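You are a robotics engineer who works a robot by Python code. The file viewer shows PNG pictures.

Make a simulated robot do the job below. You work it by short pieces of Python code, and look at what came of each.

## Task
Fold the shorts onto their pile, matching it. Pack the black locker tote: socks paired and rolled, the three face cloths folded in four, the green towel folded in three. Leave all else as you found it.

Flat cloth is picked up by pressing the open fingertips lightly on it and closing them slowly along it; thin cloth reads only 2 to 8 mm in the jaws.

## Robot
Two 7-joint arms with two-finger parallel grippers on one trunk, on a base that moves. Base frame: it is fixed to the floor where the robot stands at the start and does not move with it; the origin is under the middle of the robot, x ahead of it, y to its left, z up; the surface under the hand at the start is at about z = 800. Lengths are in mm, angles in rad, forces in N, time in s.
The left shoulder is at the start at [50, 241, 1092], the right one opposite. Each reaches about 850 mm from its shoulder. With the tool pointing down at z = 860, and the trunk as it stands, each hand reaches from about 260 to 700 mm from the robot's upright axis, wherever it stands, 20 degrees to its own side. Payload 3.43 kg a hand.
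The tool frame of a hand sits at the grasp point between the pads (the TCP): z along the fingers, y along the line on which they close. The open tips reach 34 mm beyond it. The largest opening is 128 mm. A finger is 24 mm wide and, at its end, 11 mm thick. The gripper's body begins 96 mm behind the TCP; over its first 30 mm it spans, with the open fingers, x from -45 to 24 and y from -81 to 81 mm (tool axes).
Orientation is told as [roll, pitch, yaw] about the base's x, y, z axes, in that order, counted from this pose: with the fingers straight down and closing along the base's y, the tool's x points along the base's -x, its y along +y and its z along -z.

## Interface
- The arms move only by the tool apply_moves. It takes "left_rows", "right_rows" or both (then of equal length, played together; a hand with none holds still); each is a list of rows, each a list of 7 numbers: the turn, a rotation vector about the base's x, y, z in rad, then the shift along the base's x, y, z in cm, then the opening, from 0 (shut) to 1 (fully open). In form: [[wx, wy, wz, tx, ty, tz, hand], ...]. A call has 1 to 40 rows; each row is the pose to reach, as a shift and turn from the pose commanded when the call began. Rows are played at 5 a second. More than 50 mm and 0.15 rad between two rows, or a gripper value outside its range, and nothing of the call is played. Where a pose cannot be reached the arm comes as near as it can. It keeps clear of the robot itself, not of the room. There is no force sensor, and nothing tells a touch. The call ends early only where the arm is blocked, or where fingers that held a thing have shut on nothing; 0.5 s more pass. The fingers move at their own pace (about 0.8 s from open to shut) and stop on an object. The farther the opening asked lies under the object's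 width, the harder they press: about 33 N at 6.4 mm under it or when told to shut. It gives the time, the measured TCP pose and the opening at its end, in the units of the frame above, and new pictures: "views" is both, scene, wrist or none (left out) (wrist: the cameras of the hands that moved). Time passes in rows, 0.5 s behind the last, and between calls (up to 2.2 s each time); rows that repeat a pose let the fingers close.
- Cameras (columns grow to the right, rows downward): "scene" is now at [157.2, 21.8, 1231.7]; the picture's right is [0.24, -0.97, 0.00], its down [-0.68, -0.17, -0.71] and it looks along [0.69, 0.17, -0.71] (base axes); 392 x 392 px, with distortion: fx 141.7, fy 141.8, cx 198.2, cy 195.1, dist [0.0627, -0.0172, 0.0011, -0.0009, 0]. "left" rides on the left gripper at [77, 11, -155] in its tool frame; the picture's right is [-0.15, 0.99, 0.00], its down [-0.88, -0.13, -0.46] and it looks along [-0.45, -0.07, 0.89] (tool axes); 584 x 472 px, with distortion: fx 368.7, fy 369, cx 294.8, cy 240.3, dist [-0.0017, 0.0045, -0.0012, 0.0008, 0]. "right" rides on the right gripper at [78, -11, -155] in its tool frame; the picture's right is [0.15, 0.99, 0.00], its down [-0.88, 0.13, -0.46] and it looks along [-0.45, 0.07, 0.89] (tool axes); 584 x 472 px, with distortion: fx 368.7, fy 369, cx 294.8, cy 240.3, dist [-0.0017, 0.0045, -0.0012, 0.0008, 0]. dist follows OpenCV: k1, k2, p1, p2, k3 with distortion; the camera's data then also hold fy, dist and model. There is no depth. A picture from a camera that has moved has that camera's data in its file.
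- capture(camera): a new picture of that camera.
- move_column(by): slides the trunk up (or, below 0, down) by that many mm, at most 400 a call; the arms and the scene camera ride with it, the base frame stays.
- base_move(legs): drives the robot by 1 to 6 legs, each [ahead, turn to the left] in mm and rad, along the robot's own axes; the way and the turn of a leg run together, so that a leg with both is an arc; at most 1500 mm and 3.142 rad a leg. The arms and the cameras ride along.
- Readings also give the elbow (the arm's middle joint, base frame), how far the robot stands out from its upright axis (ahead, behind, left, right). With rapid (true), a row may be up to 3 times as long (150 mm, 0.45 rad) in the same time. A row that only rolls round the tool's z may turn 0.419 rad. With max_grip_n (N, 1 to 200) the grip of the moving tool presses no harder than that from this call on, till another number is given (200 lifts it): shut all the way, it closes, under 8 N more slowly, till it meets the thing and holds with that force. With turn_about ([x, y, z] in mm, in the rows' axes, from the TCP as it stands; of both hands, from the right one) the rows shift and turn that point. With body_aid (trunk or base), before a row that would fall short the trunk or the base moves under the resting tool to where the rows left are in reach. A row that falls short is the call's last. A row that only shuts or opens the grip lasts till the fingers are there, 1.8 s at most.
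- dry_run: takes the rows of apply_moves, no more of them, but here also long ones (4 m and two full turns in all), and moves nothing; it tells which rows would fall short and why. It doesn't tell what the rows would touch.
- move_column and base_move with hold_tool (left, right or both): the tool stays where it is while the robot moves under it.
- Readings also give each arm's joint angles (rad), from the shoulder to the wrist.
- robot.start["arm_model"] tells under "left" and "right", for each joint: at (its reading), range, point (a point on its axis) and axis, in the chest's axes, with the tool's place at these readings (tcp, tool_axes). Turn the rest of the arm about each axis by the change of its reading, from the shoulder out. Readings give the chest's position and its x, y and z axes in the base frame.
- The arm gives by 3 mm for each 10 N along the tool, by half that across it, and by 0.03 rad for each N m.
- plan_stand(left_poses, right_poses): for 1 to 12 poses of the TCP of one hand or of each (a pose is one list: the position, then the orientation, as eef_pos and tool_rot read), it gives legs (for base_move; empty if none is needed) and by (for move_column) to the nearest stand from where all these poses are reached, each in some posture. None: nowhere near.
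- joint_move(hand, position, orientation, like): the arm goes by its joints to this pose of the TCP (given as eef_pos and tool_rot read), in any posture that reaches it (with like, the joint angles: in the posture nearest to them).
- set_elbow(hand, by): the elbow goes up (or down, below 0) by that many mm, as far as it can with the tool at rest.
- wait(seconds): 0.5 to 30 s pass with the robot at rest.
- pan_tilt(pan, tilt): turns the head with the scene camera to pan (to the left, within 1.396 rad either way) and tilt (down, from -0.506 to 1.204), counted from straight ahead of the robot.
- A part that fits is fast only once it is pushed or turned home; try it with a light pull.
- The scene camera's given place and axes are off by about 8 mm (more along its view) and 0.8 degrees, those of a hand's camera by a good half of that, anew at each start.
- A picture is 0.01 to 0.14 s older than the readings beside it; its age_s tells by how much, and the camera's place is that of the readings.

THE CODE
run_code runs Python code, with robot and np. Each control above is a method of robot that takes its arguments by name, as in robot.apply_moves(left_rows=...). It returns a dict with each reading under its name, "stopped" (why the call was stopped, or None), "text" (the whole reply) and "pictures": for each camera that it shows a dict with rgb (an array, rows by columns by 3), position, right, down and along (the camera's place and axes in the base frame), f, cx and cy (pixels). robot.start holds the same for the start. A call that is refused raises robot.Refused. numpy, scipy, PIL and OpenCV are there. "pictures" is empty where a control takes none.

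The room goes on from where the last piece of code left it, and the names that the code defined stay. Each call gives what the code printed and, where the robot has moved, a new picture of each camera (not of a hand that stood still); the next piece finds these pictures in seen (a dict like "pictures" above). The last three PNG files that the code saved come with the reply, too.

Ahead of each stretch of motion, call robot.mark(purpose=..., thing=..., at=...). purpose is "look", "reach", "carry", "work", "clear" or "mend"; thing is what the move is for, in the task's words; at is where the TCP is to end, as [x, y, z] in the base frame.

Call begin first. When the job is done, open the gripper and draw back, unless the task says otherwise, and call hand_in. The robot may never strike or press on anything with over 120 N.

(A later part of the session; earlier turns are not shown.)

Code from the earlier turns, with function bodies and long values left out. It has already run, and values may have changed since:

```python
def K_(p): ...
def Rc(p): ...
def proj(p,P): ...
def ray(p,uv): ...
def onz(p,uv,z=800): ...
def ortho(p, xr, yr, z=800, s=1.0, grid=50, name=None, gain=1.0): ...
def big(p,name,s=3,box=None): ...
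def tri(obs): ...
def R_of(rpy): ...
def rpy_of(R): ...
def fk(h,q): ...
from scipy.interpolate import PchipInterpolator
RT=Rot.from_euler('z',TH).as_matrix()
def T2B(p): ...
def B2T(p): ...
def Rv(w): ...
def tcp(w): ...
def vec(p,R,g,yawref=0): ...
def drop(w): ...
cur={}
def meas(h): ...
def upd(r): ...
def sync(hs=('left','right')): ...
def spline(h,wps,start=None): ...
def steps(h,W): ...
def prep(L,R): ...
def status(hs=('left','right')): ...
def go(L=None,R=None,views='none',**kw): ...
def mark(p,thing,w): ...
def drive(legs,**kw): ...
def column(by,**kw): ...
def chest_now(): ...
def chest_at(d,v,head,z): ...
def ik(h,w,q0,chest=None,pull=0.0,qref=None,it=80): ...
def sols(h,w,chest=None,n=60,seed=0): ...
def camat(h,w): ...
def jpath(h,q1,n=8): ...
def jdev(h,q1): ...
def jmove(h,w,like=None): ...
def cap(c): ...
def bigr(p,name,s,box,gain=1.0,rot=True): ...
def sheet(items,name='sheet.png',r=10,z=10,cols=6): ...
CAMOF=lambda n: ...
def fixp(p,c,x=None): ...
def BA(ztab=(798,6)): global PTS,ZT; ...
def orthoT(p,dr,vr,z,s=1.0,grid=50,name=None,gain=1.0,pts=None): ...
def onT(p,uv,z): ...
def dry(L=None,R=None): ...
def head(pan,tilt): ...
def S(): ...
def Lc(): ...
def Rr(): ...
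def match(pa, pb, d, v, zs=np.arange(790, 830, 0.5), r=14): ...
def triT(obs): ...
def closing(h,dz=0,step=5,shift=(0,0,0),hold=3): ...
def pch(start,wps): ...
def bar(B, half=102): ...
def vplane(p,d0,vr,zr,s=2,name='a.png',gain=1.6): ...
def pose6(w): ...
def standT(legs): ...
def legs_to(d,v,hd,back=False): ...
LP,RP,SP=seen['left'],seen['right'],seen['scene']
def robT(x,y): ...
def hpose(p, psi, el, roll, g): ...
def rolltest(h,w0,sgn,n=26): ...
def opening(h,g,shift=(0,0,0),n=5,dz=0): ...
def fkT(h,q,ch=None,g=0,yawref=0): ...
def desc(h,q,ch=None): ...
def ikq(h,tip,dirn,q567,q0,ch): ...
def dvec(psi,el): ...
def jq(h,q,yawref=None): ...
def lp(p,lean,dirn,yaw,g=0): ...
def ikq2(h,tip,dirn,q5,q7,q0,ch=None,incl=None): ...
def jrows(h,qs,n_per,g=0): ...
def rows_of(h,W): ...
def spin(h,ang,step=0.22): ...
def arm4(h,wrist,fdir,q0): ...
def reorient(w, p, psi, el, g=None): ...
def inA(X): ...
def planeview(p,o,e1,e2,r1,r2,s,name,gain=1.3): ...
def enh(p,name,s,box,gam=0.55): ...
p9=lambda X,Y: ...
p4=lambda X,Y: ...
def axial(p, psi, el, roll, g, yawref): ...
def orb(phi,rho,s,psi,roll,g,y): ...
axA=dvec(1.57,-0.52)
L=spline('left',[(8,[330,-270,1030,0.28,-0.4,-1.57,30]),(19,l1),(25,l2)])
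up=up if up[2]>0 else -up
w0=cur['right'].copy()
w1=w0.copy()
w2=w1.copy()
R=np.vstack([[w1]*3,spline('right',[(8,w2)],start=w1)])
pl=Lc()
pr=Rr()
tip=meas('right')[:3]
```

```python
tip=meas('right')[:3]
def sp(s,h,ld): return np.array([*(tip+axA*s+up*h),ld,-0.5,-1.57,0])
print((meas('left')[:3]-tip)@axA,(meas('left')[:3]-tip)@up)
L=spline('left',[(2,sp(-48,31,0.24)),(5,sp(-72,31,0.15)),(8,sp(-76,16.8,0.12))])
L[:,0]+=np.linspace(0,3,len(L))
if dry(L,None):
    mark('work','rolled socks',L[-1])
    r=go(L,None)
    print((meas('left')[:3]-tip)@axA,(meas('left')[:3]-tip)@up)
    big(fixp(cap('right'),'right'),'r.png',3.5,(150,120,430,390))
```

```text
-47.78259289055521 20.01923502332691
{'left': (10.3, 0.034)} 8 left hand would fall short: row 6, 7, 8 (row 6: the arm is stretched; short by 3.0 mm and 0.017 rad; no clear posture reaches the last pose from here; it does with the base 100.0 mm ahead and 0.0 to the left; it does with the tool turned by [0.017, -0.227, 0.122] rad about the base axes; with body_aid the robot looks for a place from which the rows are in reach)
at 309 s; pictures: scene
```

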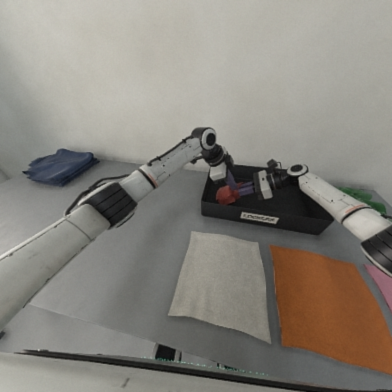

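```python
sync()
for ro in [1.6,1.35,1.85]:
    w=axial(tip,1.57,-0.52,ro,14,cur['right'][5]); Rm=RT.T@Rv(w); print(ro,w,'x',Rm[:,0],'y',Rm[:,1])
Rl=RT.T@Rv(cur['left']); print('left x',Rl[:,0],'y',Rl[:,1],'z',Rl[:,2])
for ld in [0.28,0.22]:
    L=spline('left',[(2,sp(-49,31,0.28)),(5,sp(-72,31,ld)),(8,sp(-76,16.8,ld))]); dry(L,None)
```

```text
1.6 [ 491.42 -499.71  854.92    0.      1.05   -7.88   14.  ] x [0.03 0.5  0.87] y [ 1.   -0.02 -0.03]
1.35 [ 491.42 -499.71  854.92    0.      1.05   -7.63   14.  ] x [-0.22  0.48  0.85] y [0.98 0.11 0.19]
1.85 [ 491.42 -499.71  854.92    0.      1.05   -8.13   14.  ] x [0.28 0.48 0.83] y [ 0.96 -0.14 -0.24]
left x [ 0.07  0.88 -0.48] y [0.96 0.07 0.27] z [ 0.27 -0.48 -0.84]
{'left': (9.7, 0.003)} 8 every row is in reach
{'left': (9.8, 0.028)} 8 every row is in reach
at 311 s; pictures: scene
```

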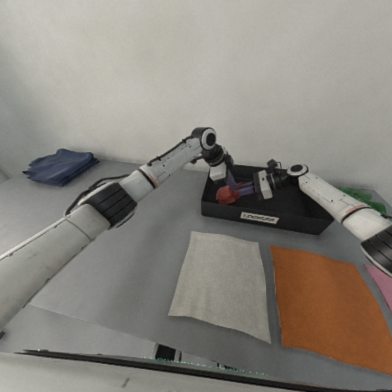

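```python
wr=axial(tip,1.57,-0.52,1.37,14,cur['right'][5]); ux=(RT.T@Rv(wr))[:,0]
def sp(s,h,ld): return np.array([*(tip+axA*s+ux*h),ld,-0.5,-1.57,0])
L=spline('left',[(2,sp(-49,31,0.28)),(5,sp(-72,31,0.22)),(8,sp(-76,16,0.22))])
R=spline('right',[(6,wr)])
if dry(L,R):
    mark('work','rolled socks',L[-1])
    r=go(L,R)
    tp=meas('right')[:3]; print((meas('left')[:3]-tp)@axA,(meas('left')[:3]-tp)@ux)
    big(fixp(cap('right'),'right'),'r.png',3.5,(150,120,430,390))
```

```text
{'left': (9.8, 0.028), 'right': (0.0, 0.056)} 8 every row is in reach
left meas [ 488.08 -556.09  905.32    0.22   -0.49   -1.57    0.  ] err [-0.11  1.78 -0.97] q [1.395, -0.164, -0.953, 0.651, 1.236, -1.342, -1.0]
right meas [ 492.14 -502.01  855.23    0.      1.05   -7.66   13.3 ] err [ 0.72 -2.3   0.31] q [1.159, 0.452, -1.068, 0.754, 2.138, -1.241, 1.489]
t 315.0 base [-152.47 -498.15 1124.  ] head 0.118
-71.82471634731094 17.063241018681857
at 315 s; pictures: scene, right, left, r.png
```

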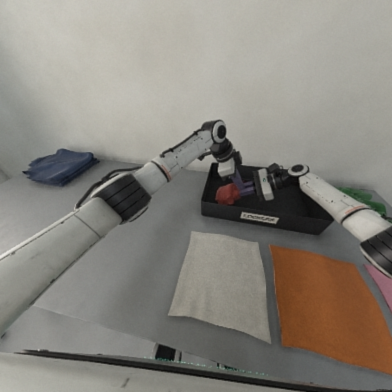

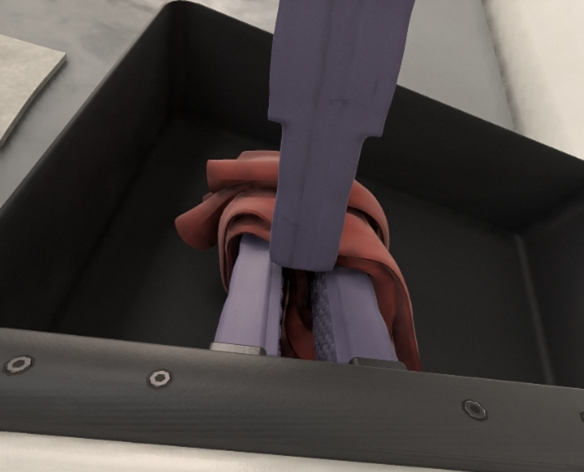

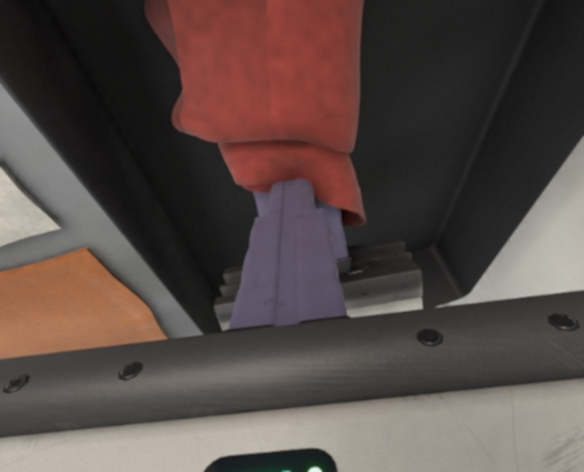

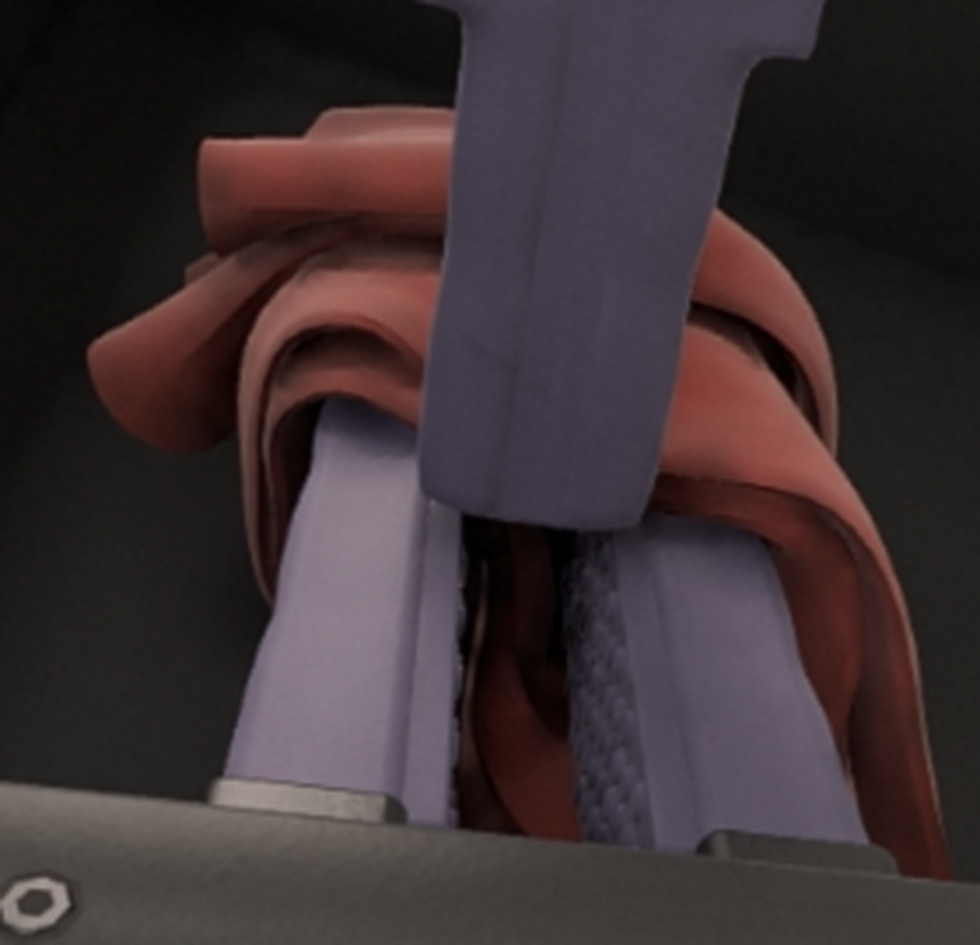

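```python
sync()
t0=cur['right'][:3].copy()
keys=[(0,-72,17,(0,0,0)),(2,-77,22,(0,6,0)),(4,-91,21,(0,16,0)),(6,-92,15,(0,18,0)),(13,-35,14.5,(0,-4,-2)),(20,18,13,(0,-45,-2))]
kk=np.array([[k[1],k[2],*k[3]] for k in keys],float)
f=PchipInterpolator([-1]+[k[0] for k in keys]+[21],np.vstack([kk[0],kk,kk[-1]]),axis=0)
L=[];R=[]
for i in range(1,21):
    s,h,*dd=f(i); tp=t0+np.array(dd)
    w=cur['right'].copy(); w[:3]=tp; R.append(w)
    w=cur['left'].copy(); w[:3]=tp+axA*s+ux*h+np.array([2*min(1,i/4),0,0]); L.append(w)
L=np.array(L);R=np.array(R); print(L[:,:3],R[-1])
if dry(L[:13],R[:13]):
    mark('clear','rolled socks',R[-1])
    r=go(L[:13],R[:13])
    tp=meas('right')[:3]; print((meas('left')[:3]-tp)@axA,(meas('left')[:3]-tp)@ux)
    big(fixp(cap('right'),'right'),'r.png',3.5,(150,120,430,390))
    big(fixp(cap('scene'),'scene'),'s.png',6,(170,130,320,240))
```

```text
[[ 488.7  -554.3   908.37]
 [ 488.7  -552.12  912.2 ]
 [ 489.26 -553.41  915.77]
 [ 489.89 -554.75  918.3 ]
 [ 490.52 -555.52  915.97]
 [ 491.09 -556.54  913.7 ]
 [ 491.12 -555.42  912.38]
 [ 491.14 -552.32  909.08]
 [ 491.16 -547.87  904.39]
 [ 491.17 -542.71  898.85]
 [ 491.18 -537.47  893.06]
 [ 491.2  -532.8   887.57]
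 [ 491.23 -529.32  882.95]
 [ 491.26 -527.12  878.49]
 [ 491.32 -525.75  873.4 ]
 [ 491.38 -525.03  868.17]
 [ 491.45 -524.77  863.28]
 [ 491.51 -524.81  859.18]
 [ 491.55 -524.97  856.38]
 [ 491.56 -525.06  855.34]] [ 492.14 -547.01  853.23    0.      1.05   -7.66   14.  ]
{'left': (7.8, 0.0), 'right': (5.5, 0.0)} 13 every row is in reach
left meas [ 491.31 -530.99  883.96    0.22   -0.5    -1.57    0.  ] err [ 0.08 -1.67  1.01] q [1.347, -0.087, -0.983, 0.71, 1.269, -1.316, -1.03]
right meas [ 491.54 -503.51  852.47   -0.      1.05   -7.65   13.3 ] err [-0.59  2.5  -0.76] q [1.152, 0.449, -1.056, 0.745, 2.128, -1.248, 1.48]
t 318.2 base [-152.58 -498.24 1124.6 ] head 0.118
-39.49690040991211 13.445703735337283
at 319 s; pictures: scene, left, r.png, s.png
```

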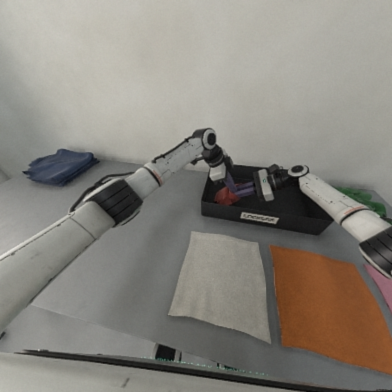

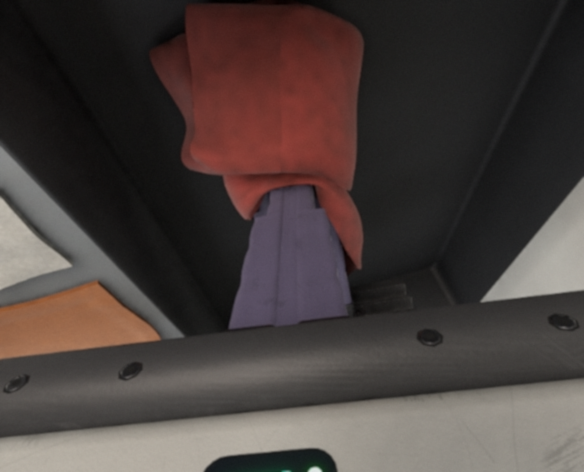

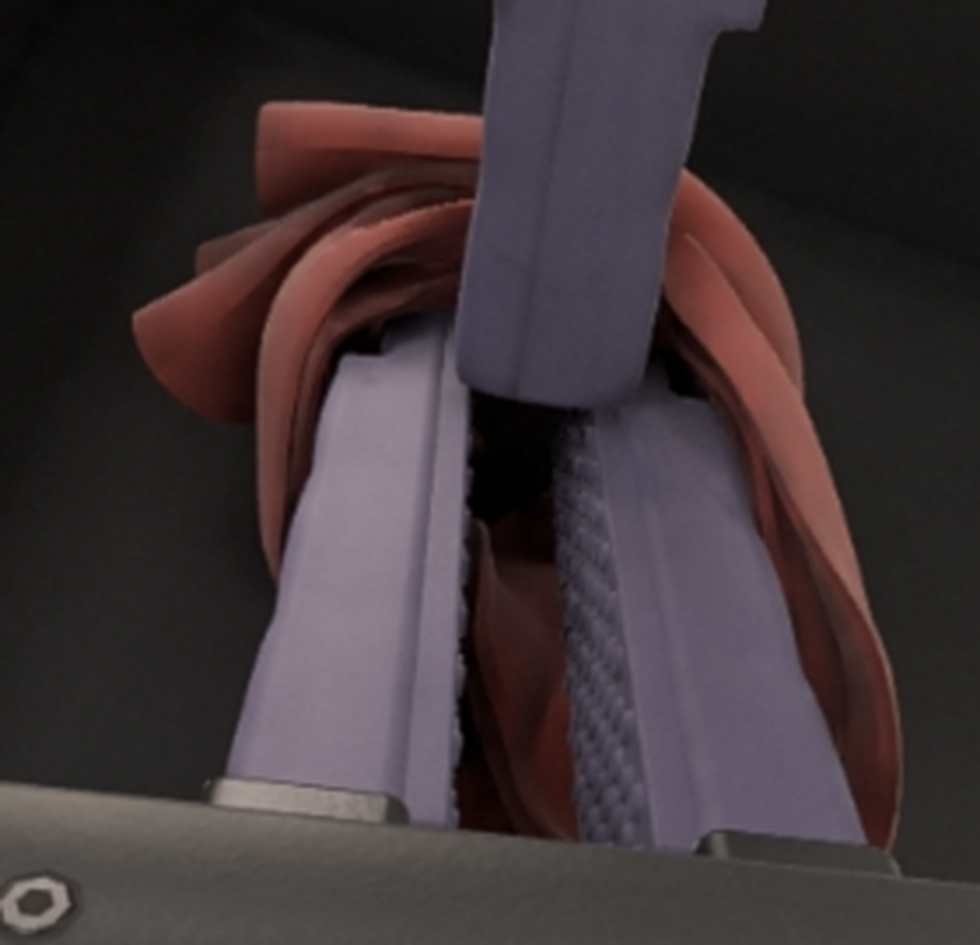

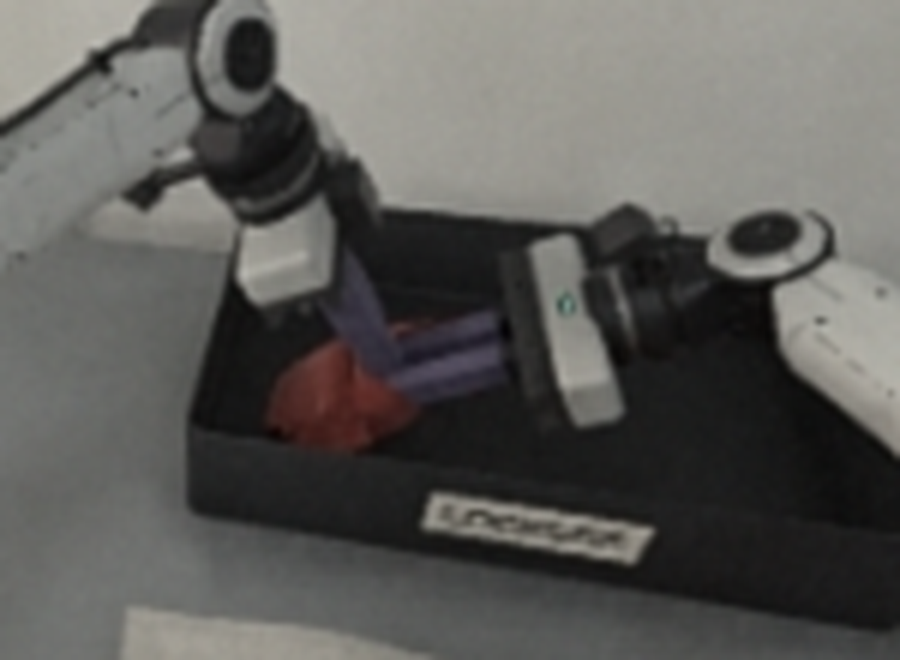

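```python
L2=L[13:].copy(); R2=R[13:].copy(); L2[:,:3]+=ux*1.0
w=R2[-1].copy(); w[1]-=22; w[2]+=8
R2=np.vstack([R2[:-1],spline('right',[(3,w)],start=R2[-2])])
if dry(L2,R2):
    r=go(L2,R2)
    big(fixp(cap('right'),'right'),'r.png',3.5,(150,120,430,390))
    big(fixp(cap('scene'),'scene'),'s.png',6,(170,130,320,240))
```

```text
{'left': (5.3, 0.0), 'right': (12.1, 0.0)} 9 every row is in reach
left meas [ 491.42 -524.41  855.85    0.22   -0.5    -1.57    0.  ] err [ 0.06  0.16 -0.34] q [1.3, -0.08, -0.991, 0.703, 1.253, -1.283, -1.056]
right meas [ 492.11 -567.21  862.41    0.      1.05   -7.66   13.6 ] err [-0.03  1.8   1.18] q [1.162, 0.55, -1.051, 0.723, 2.176, -1.347, 1.417]
t 320.8 base [-152.58 -498.24 1125.4 ] head 0.118
at 321 s; pictures: scene, right, left, r.png, s.png
```

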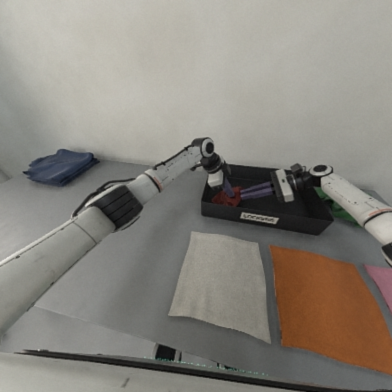

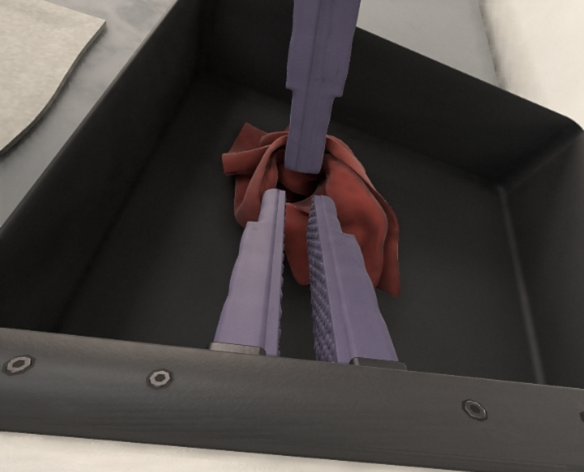

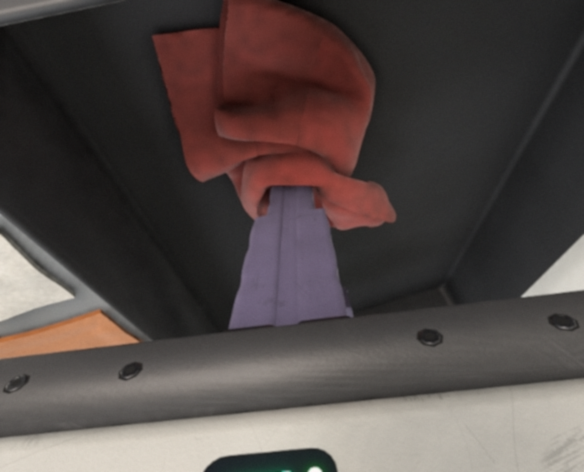

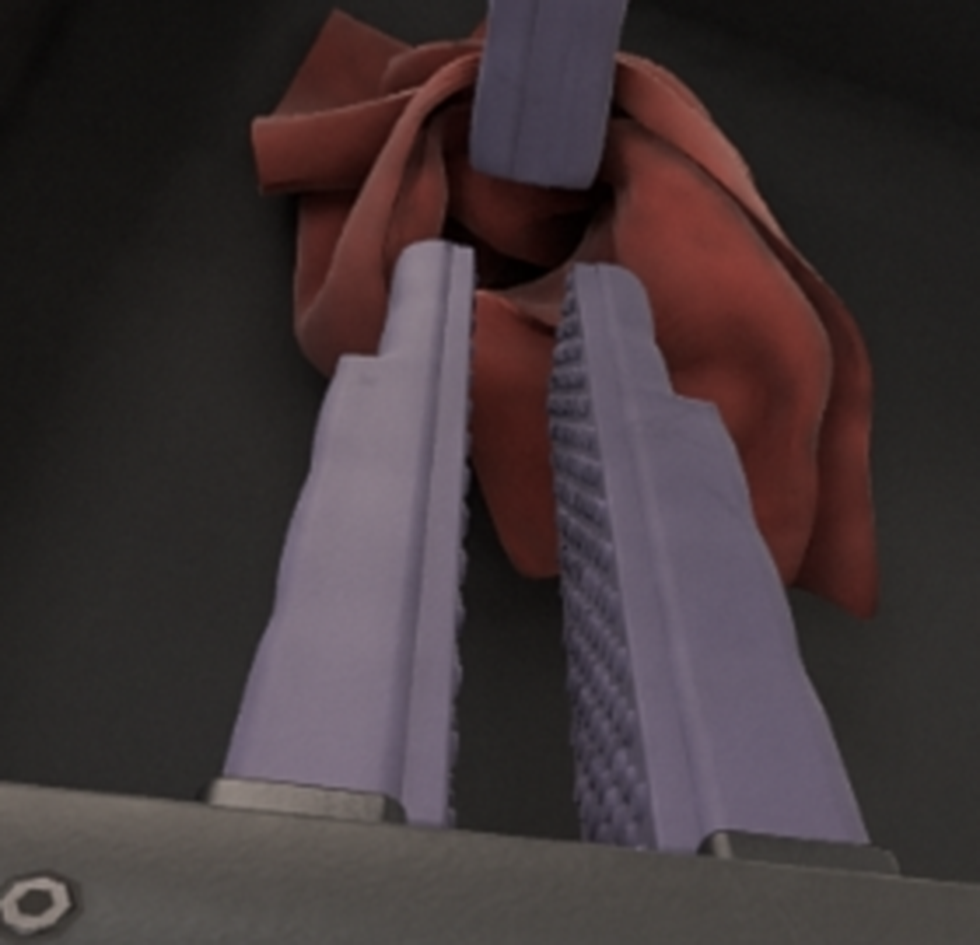

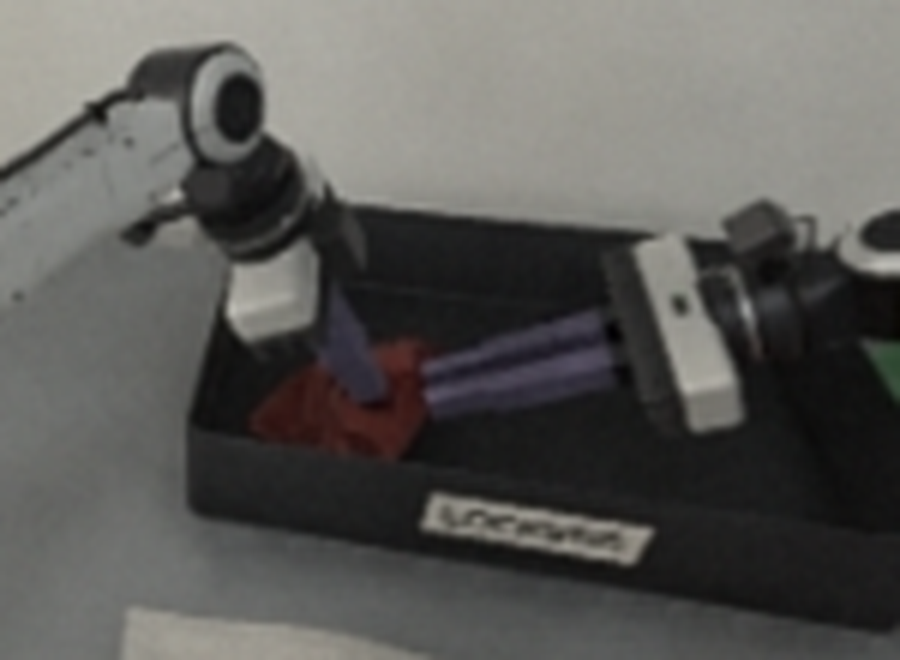

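```python
w=cur['left'].copy()
a=w.copy(); a[:3]+=[0,-13,16]
b=w.copy(); b[:3]+=[-4,-10,55]
c=np.array([450,-490,985,0.2,-0.35,-1.57,40.])
L=spline('left',[(3,a),(6,b),(11,c)])
if dry(L,None):
    mark('clear','rolled socks',L[-1])
    r=go(L,None)
    big(fixp(cap('right'),'right'),'r.png',3.5,(170,90,450,360))
    big(fixp(cap('scene'),'scene'),'s.png',6,(170,130,320,240))
```

```text
{'left': (24.7, 0.043)} 11 every row is in reach
left meas [ 450.14 -489.6   983.92    0.2    -0.35   -1.57   40.3 ] err [ 0.14  0.4  -1.08] q [1.492, 0.007, -0.958, 0.967, 1.255, -1.628, -0.822]
t 324.3 base [-152.58 -498.24 1125.4 ] head 0.118
at 324 s; pictures: scene, left, r.png, s.png
```

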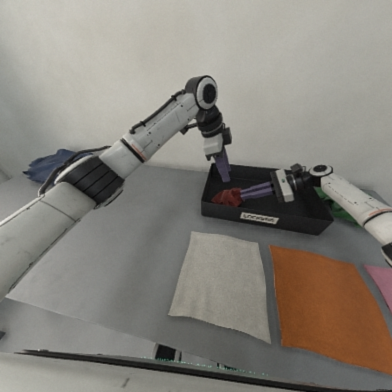

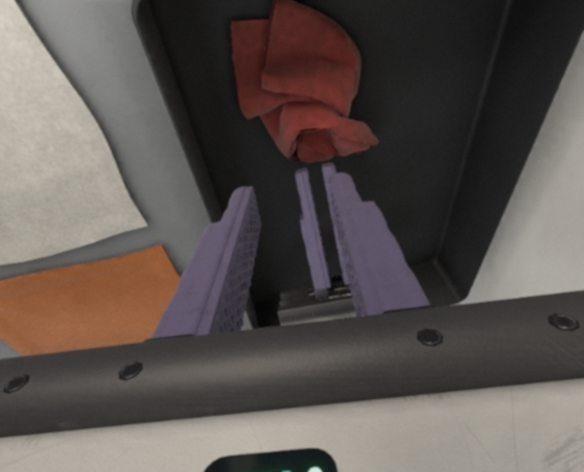

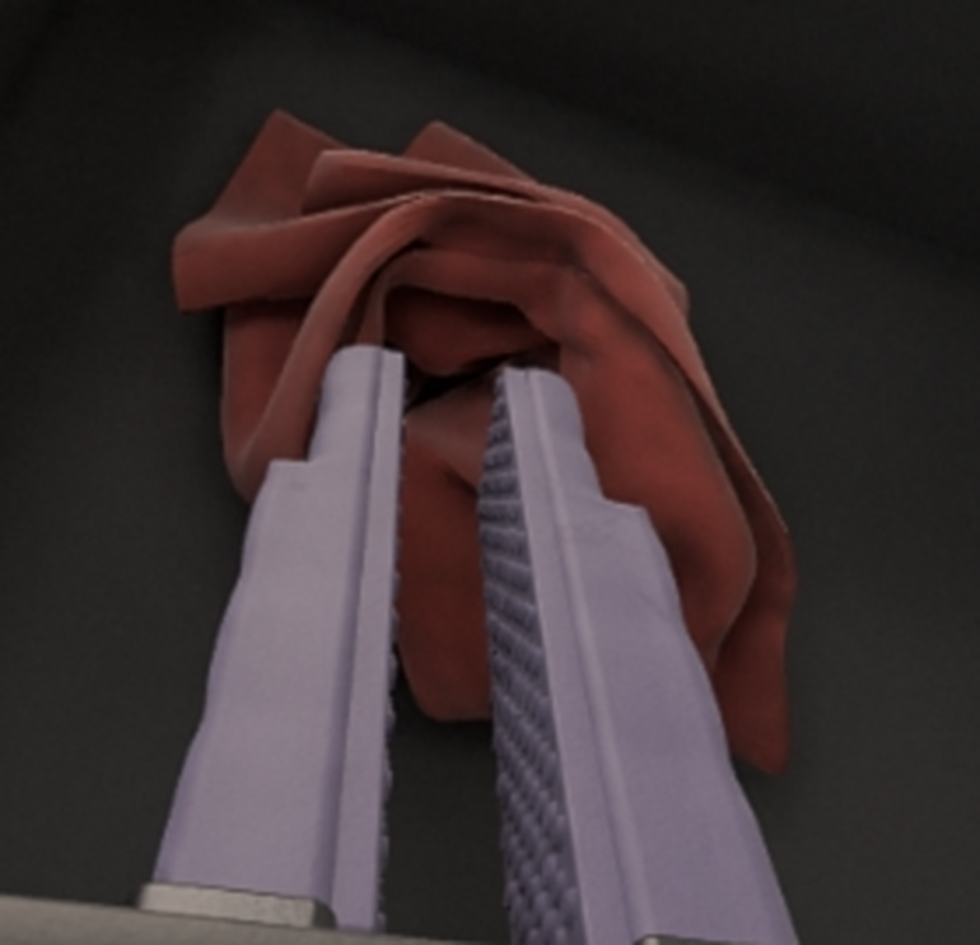

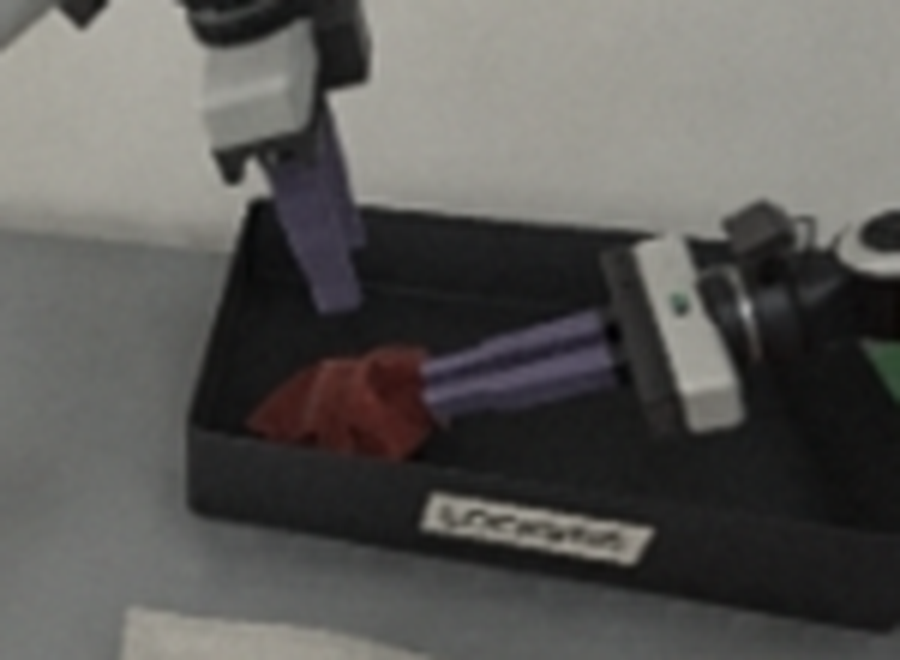

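```python
pl=Lc(); pr=Rr()
big(pl,'l.png',4.5,(200,0,400,190))
orthoT(pl,(400,620),(-620,-400),820,4,grid=20,name='o.png',gain=1.6)
print(triT([(pl,(377,141)),(pr,(170+780/3.5,90+765/3.5))]))
print(triT([(pl,(232,21)),(pr,(170+280/3.5,90+112/3.5))]))
print(triT([(pl,(247,119)),(pr,(170+178/3.5,90+305/3.5))]))
print(triT([(pl,(263,85)),(pr,(170+305/3.5,90+210/3.5))]))
print(triT([(pl,(315,130)),(pr,(170+460/3.5,90+200/3.5))]))
```

```text
(array([ 575.53, -582.1 ,  816.6 ]), [array([0.8, 0.1]), array([-1.4, -0.2])])
(array([ 448.73, -447.24,  806.1 ]), [array([-0.3,  0.1]), array([0.3, 0.1])])
(array([ 443.61, -523.98,  818.5 ]), [array([-0.,  0.]), array([0., 0.])])
(array([ 461.98, -493.8 ,  824.4 ]), [array([-0.9,  0.2]), array([1. , 0.2])])
(array([ 490.38, -520.97,  866.4 ]), [array([-5.2,  0.8]), array([7.2, 1.1])])
at 324 s; pictures: l.png, o.png
```

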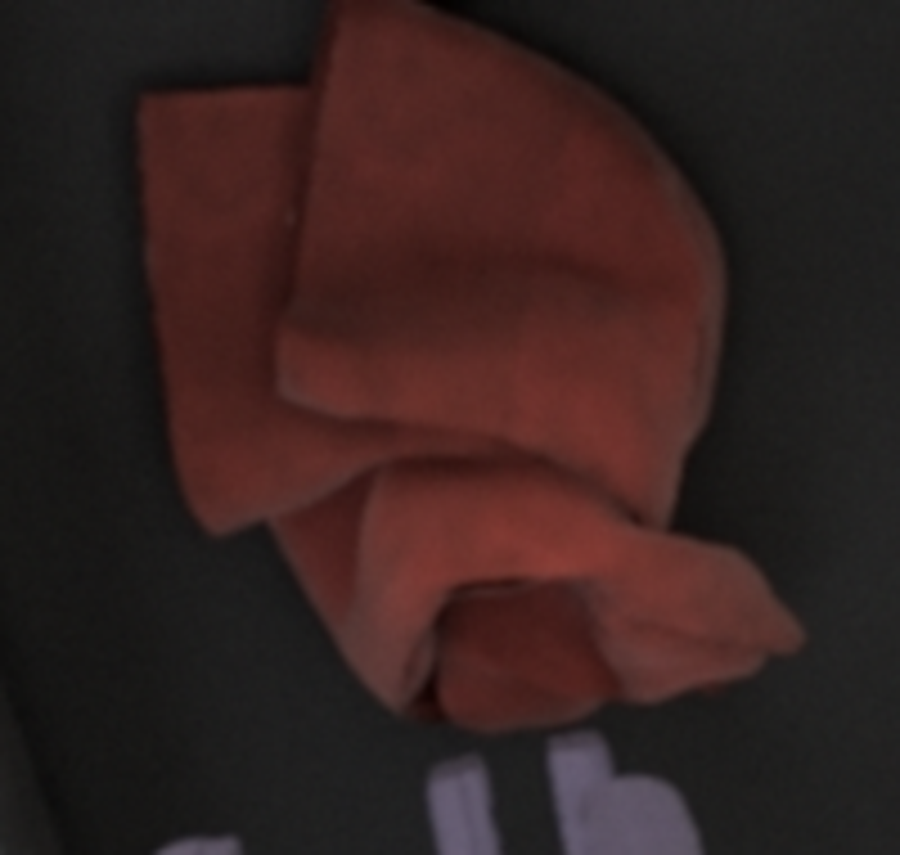

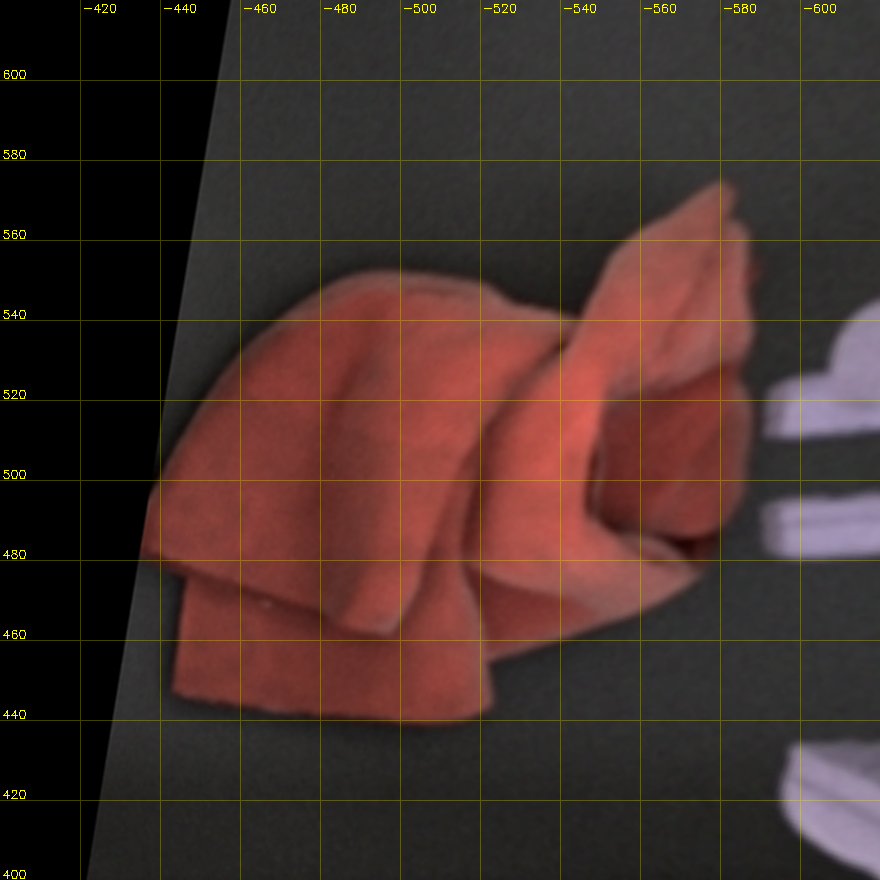

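```python
names=[n for n,v in globals().items() if isinstance(v,dict) and 'rgb' in v]
print(names)
import os,glob
print(sorted(glob.glob('*.png'),key=os.path.getmtime))
from PIL import Image, ImageDraw
ims=[]
for n in names:
    im=Image.fromarray(np.array(globals()[n]['rgb']).astype('uint8')).resize((240,200)); ImageDraw.Draw(im).text((3,3),n,fill=(255,255,0)); ims.append(im)
W=6;H=(len(ims)+W-1)//W
sh=Image.new('RGB',(240*W,200*H))
for i,im in enumerate(ims): sh.paste(im,(240*(i%W),200*(i//W)))
sh.save('sheet.png')
```

```text
['S0', 'L0', 'R0', 'S1', 'S2', 'L1', 'S3', 'S4', 'S5', 'S6', 'F6', 'FL1', 'F5', 'S7', 'S8', 'LP', 'RP', 'SP', 'RA', 'Sa', 'La', 'FS', 'FL', 'Ra', 'FR', 'S9', 'R9', 'F9', 'FR9', 'F4', 'pr', 'ps', 'pl']
['o0.png', 'o1.png', 'left.png', 'right.png', 'sheet.png', 'c.png', 'b.png', 'a.png', 'r.png', 's.png', 'l.png', 'o.png']
at 324 s; pictures: sheet.png
```

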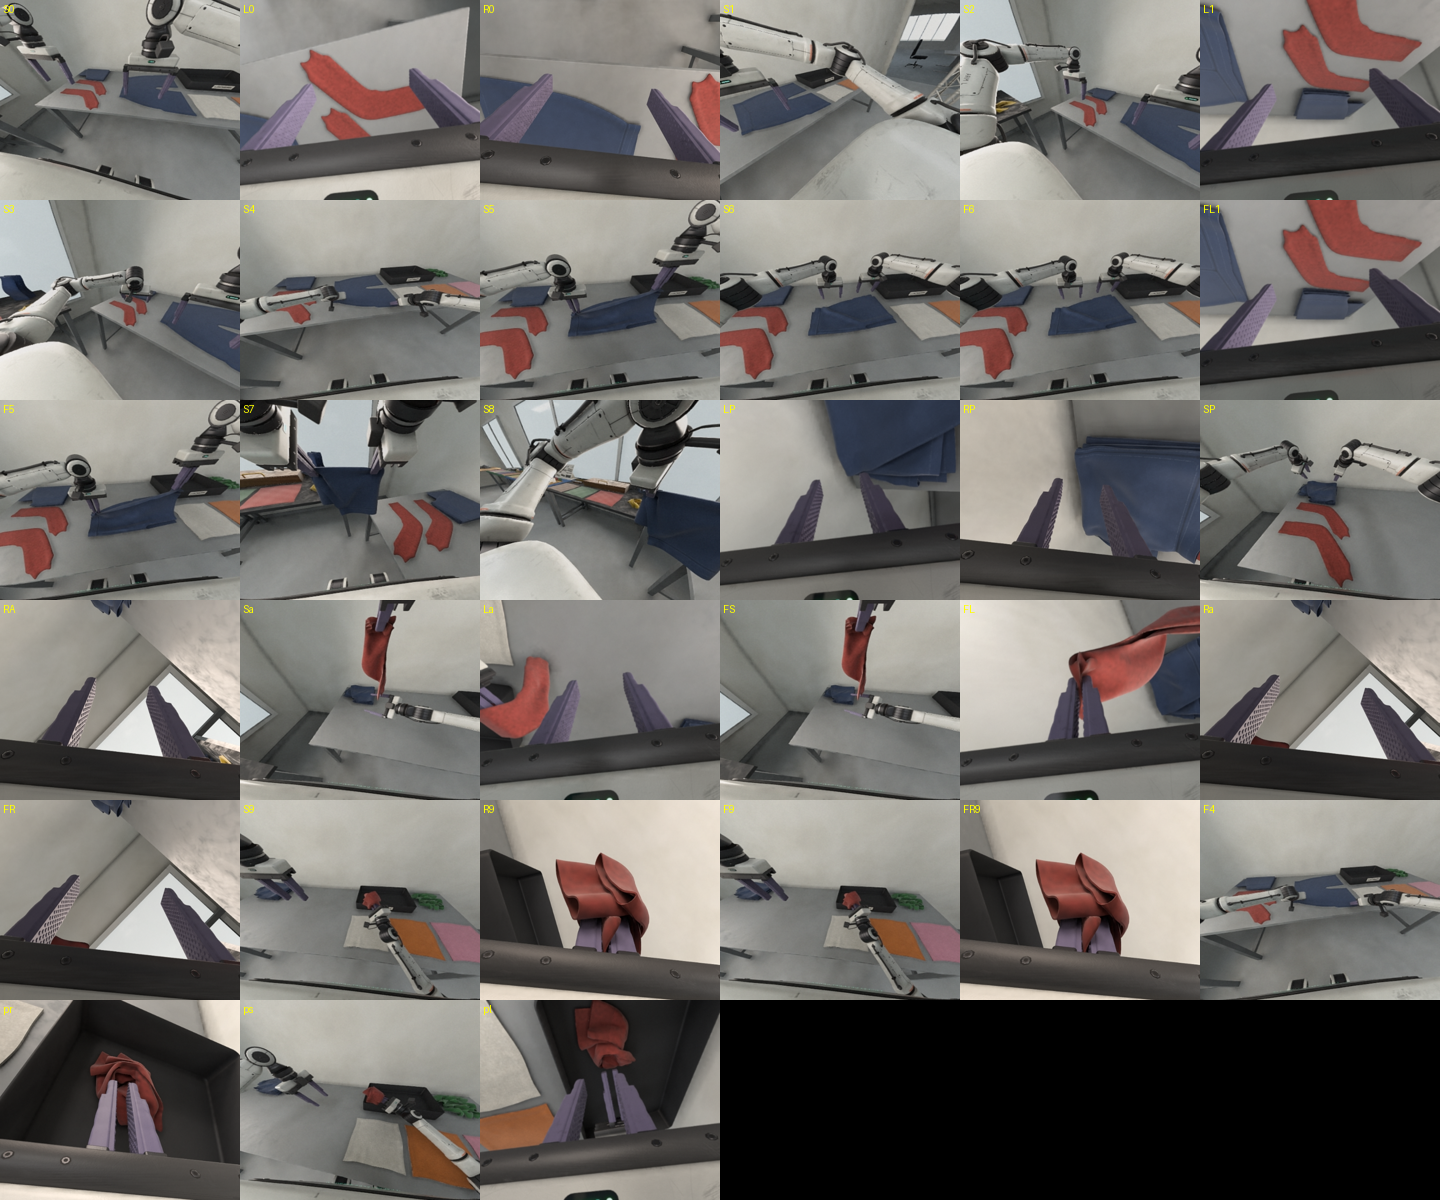

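```python
orthoT(fixp(SP,'scene'),(-20,420),(200,700),800,2,grid=50,name='o.png')
```

```text
at 324 s; pictures: o.png
```

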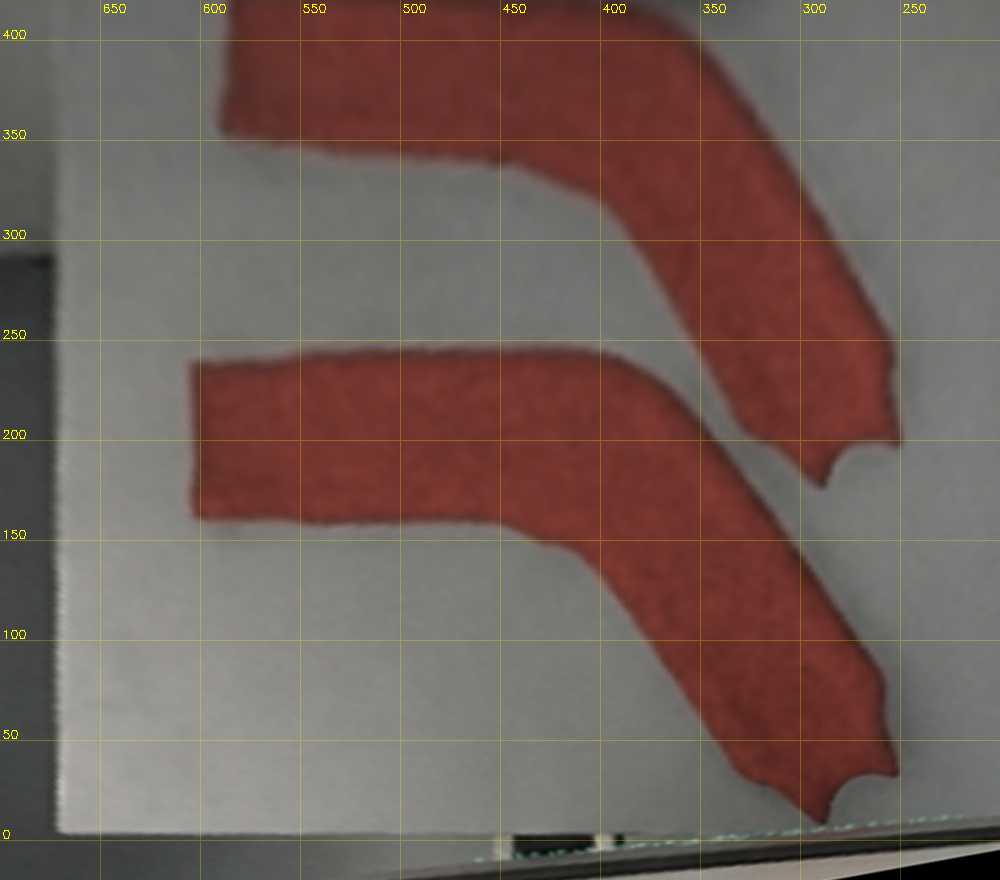

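```python
sync()
y=cur['right'][5]
p1=axial([512,-606,848],1.55,-0.75,1.5,40,y)
p2=axial([523,-612,813.5],1.55,-0.92,1.57,49,y)
p3=axial([515,-566,813],1.55,-0.92,1.57,46,y)
p4_=axial([512,-590,845],1.55,-0.92,1.57,46,y)
print(drop(p2))
R=spline('right',[(4,p1),(8,p2),(15,p3),(19,p4_)])
dry(None,R)
```

```text
7.2840712824788945
{'right': (13.8, 0.09)} 19 every row is in reach
at 324 s; pictures: scene
```

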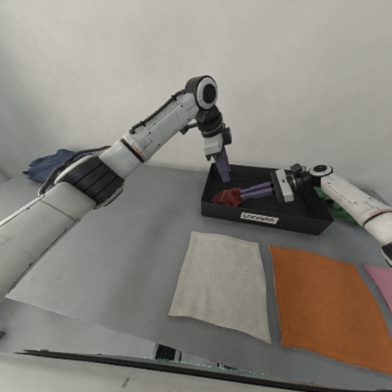

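```python
mark('work','rolled socks',R[14])
r=go(None,R)
pl=fixp(cap('left'),'left'); pr=fixp(cap('right'),'right')
orthoT(pl,(400,620),(-620,-400),820,4,grid=20,name='o.png',gain=1.6)
big(pr,'r.png',3,(140,20,460,320))
```

```text
right meas [ 511.64 -590.88  844.6     0.01    0.65   -7.87   45.6 ] err [-0.36 -0.88 -0.4 ] q [1.365, 0.489, -1.283, 0.702, 1.939, -1.358, 1.822]
t 328.6 base [-152.58 -498.24 1122.3 ] head 0.118
at 329 s; pictures: scene, right, o.png, r.png
```

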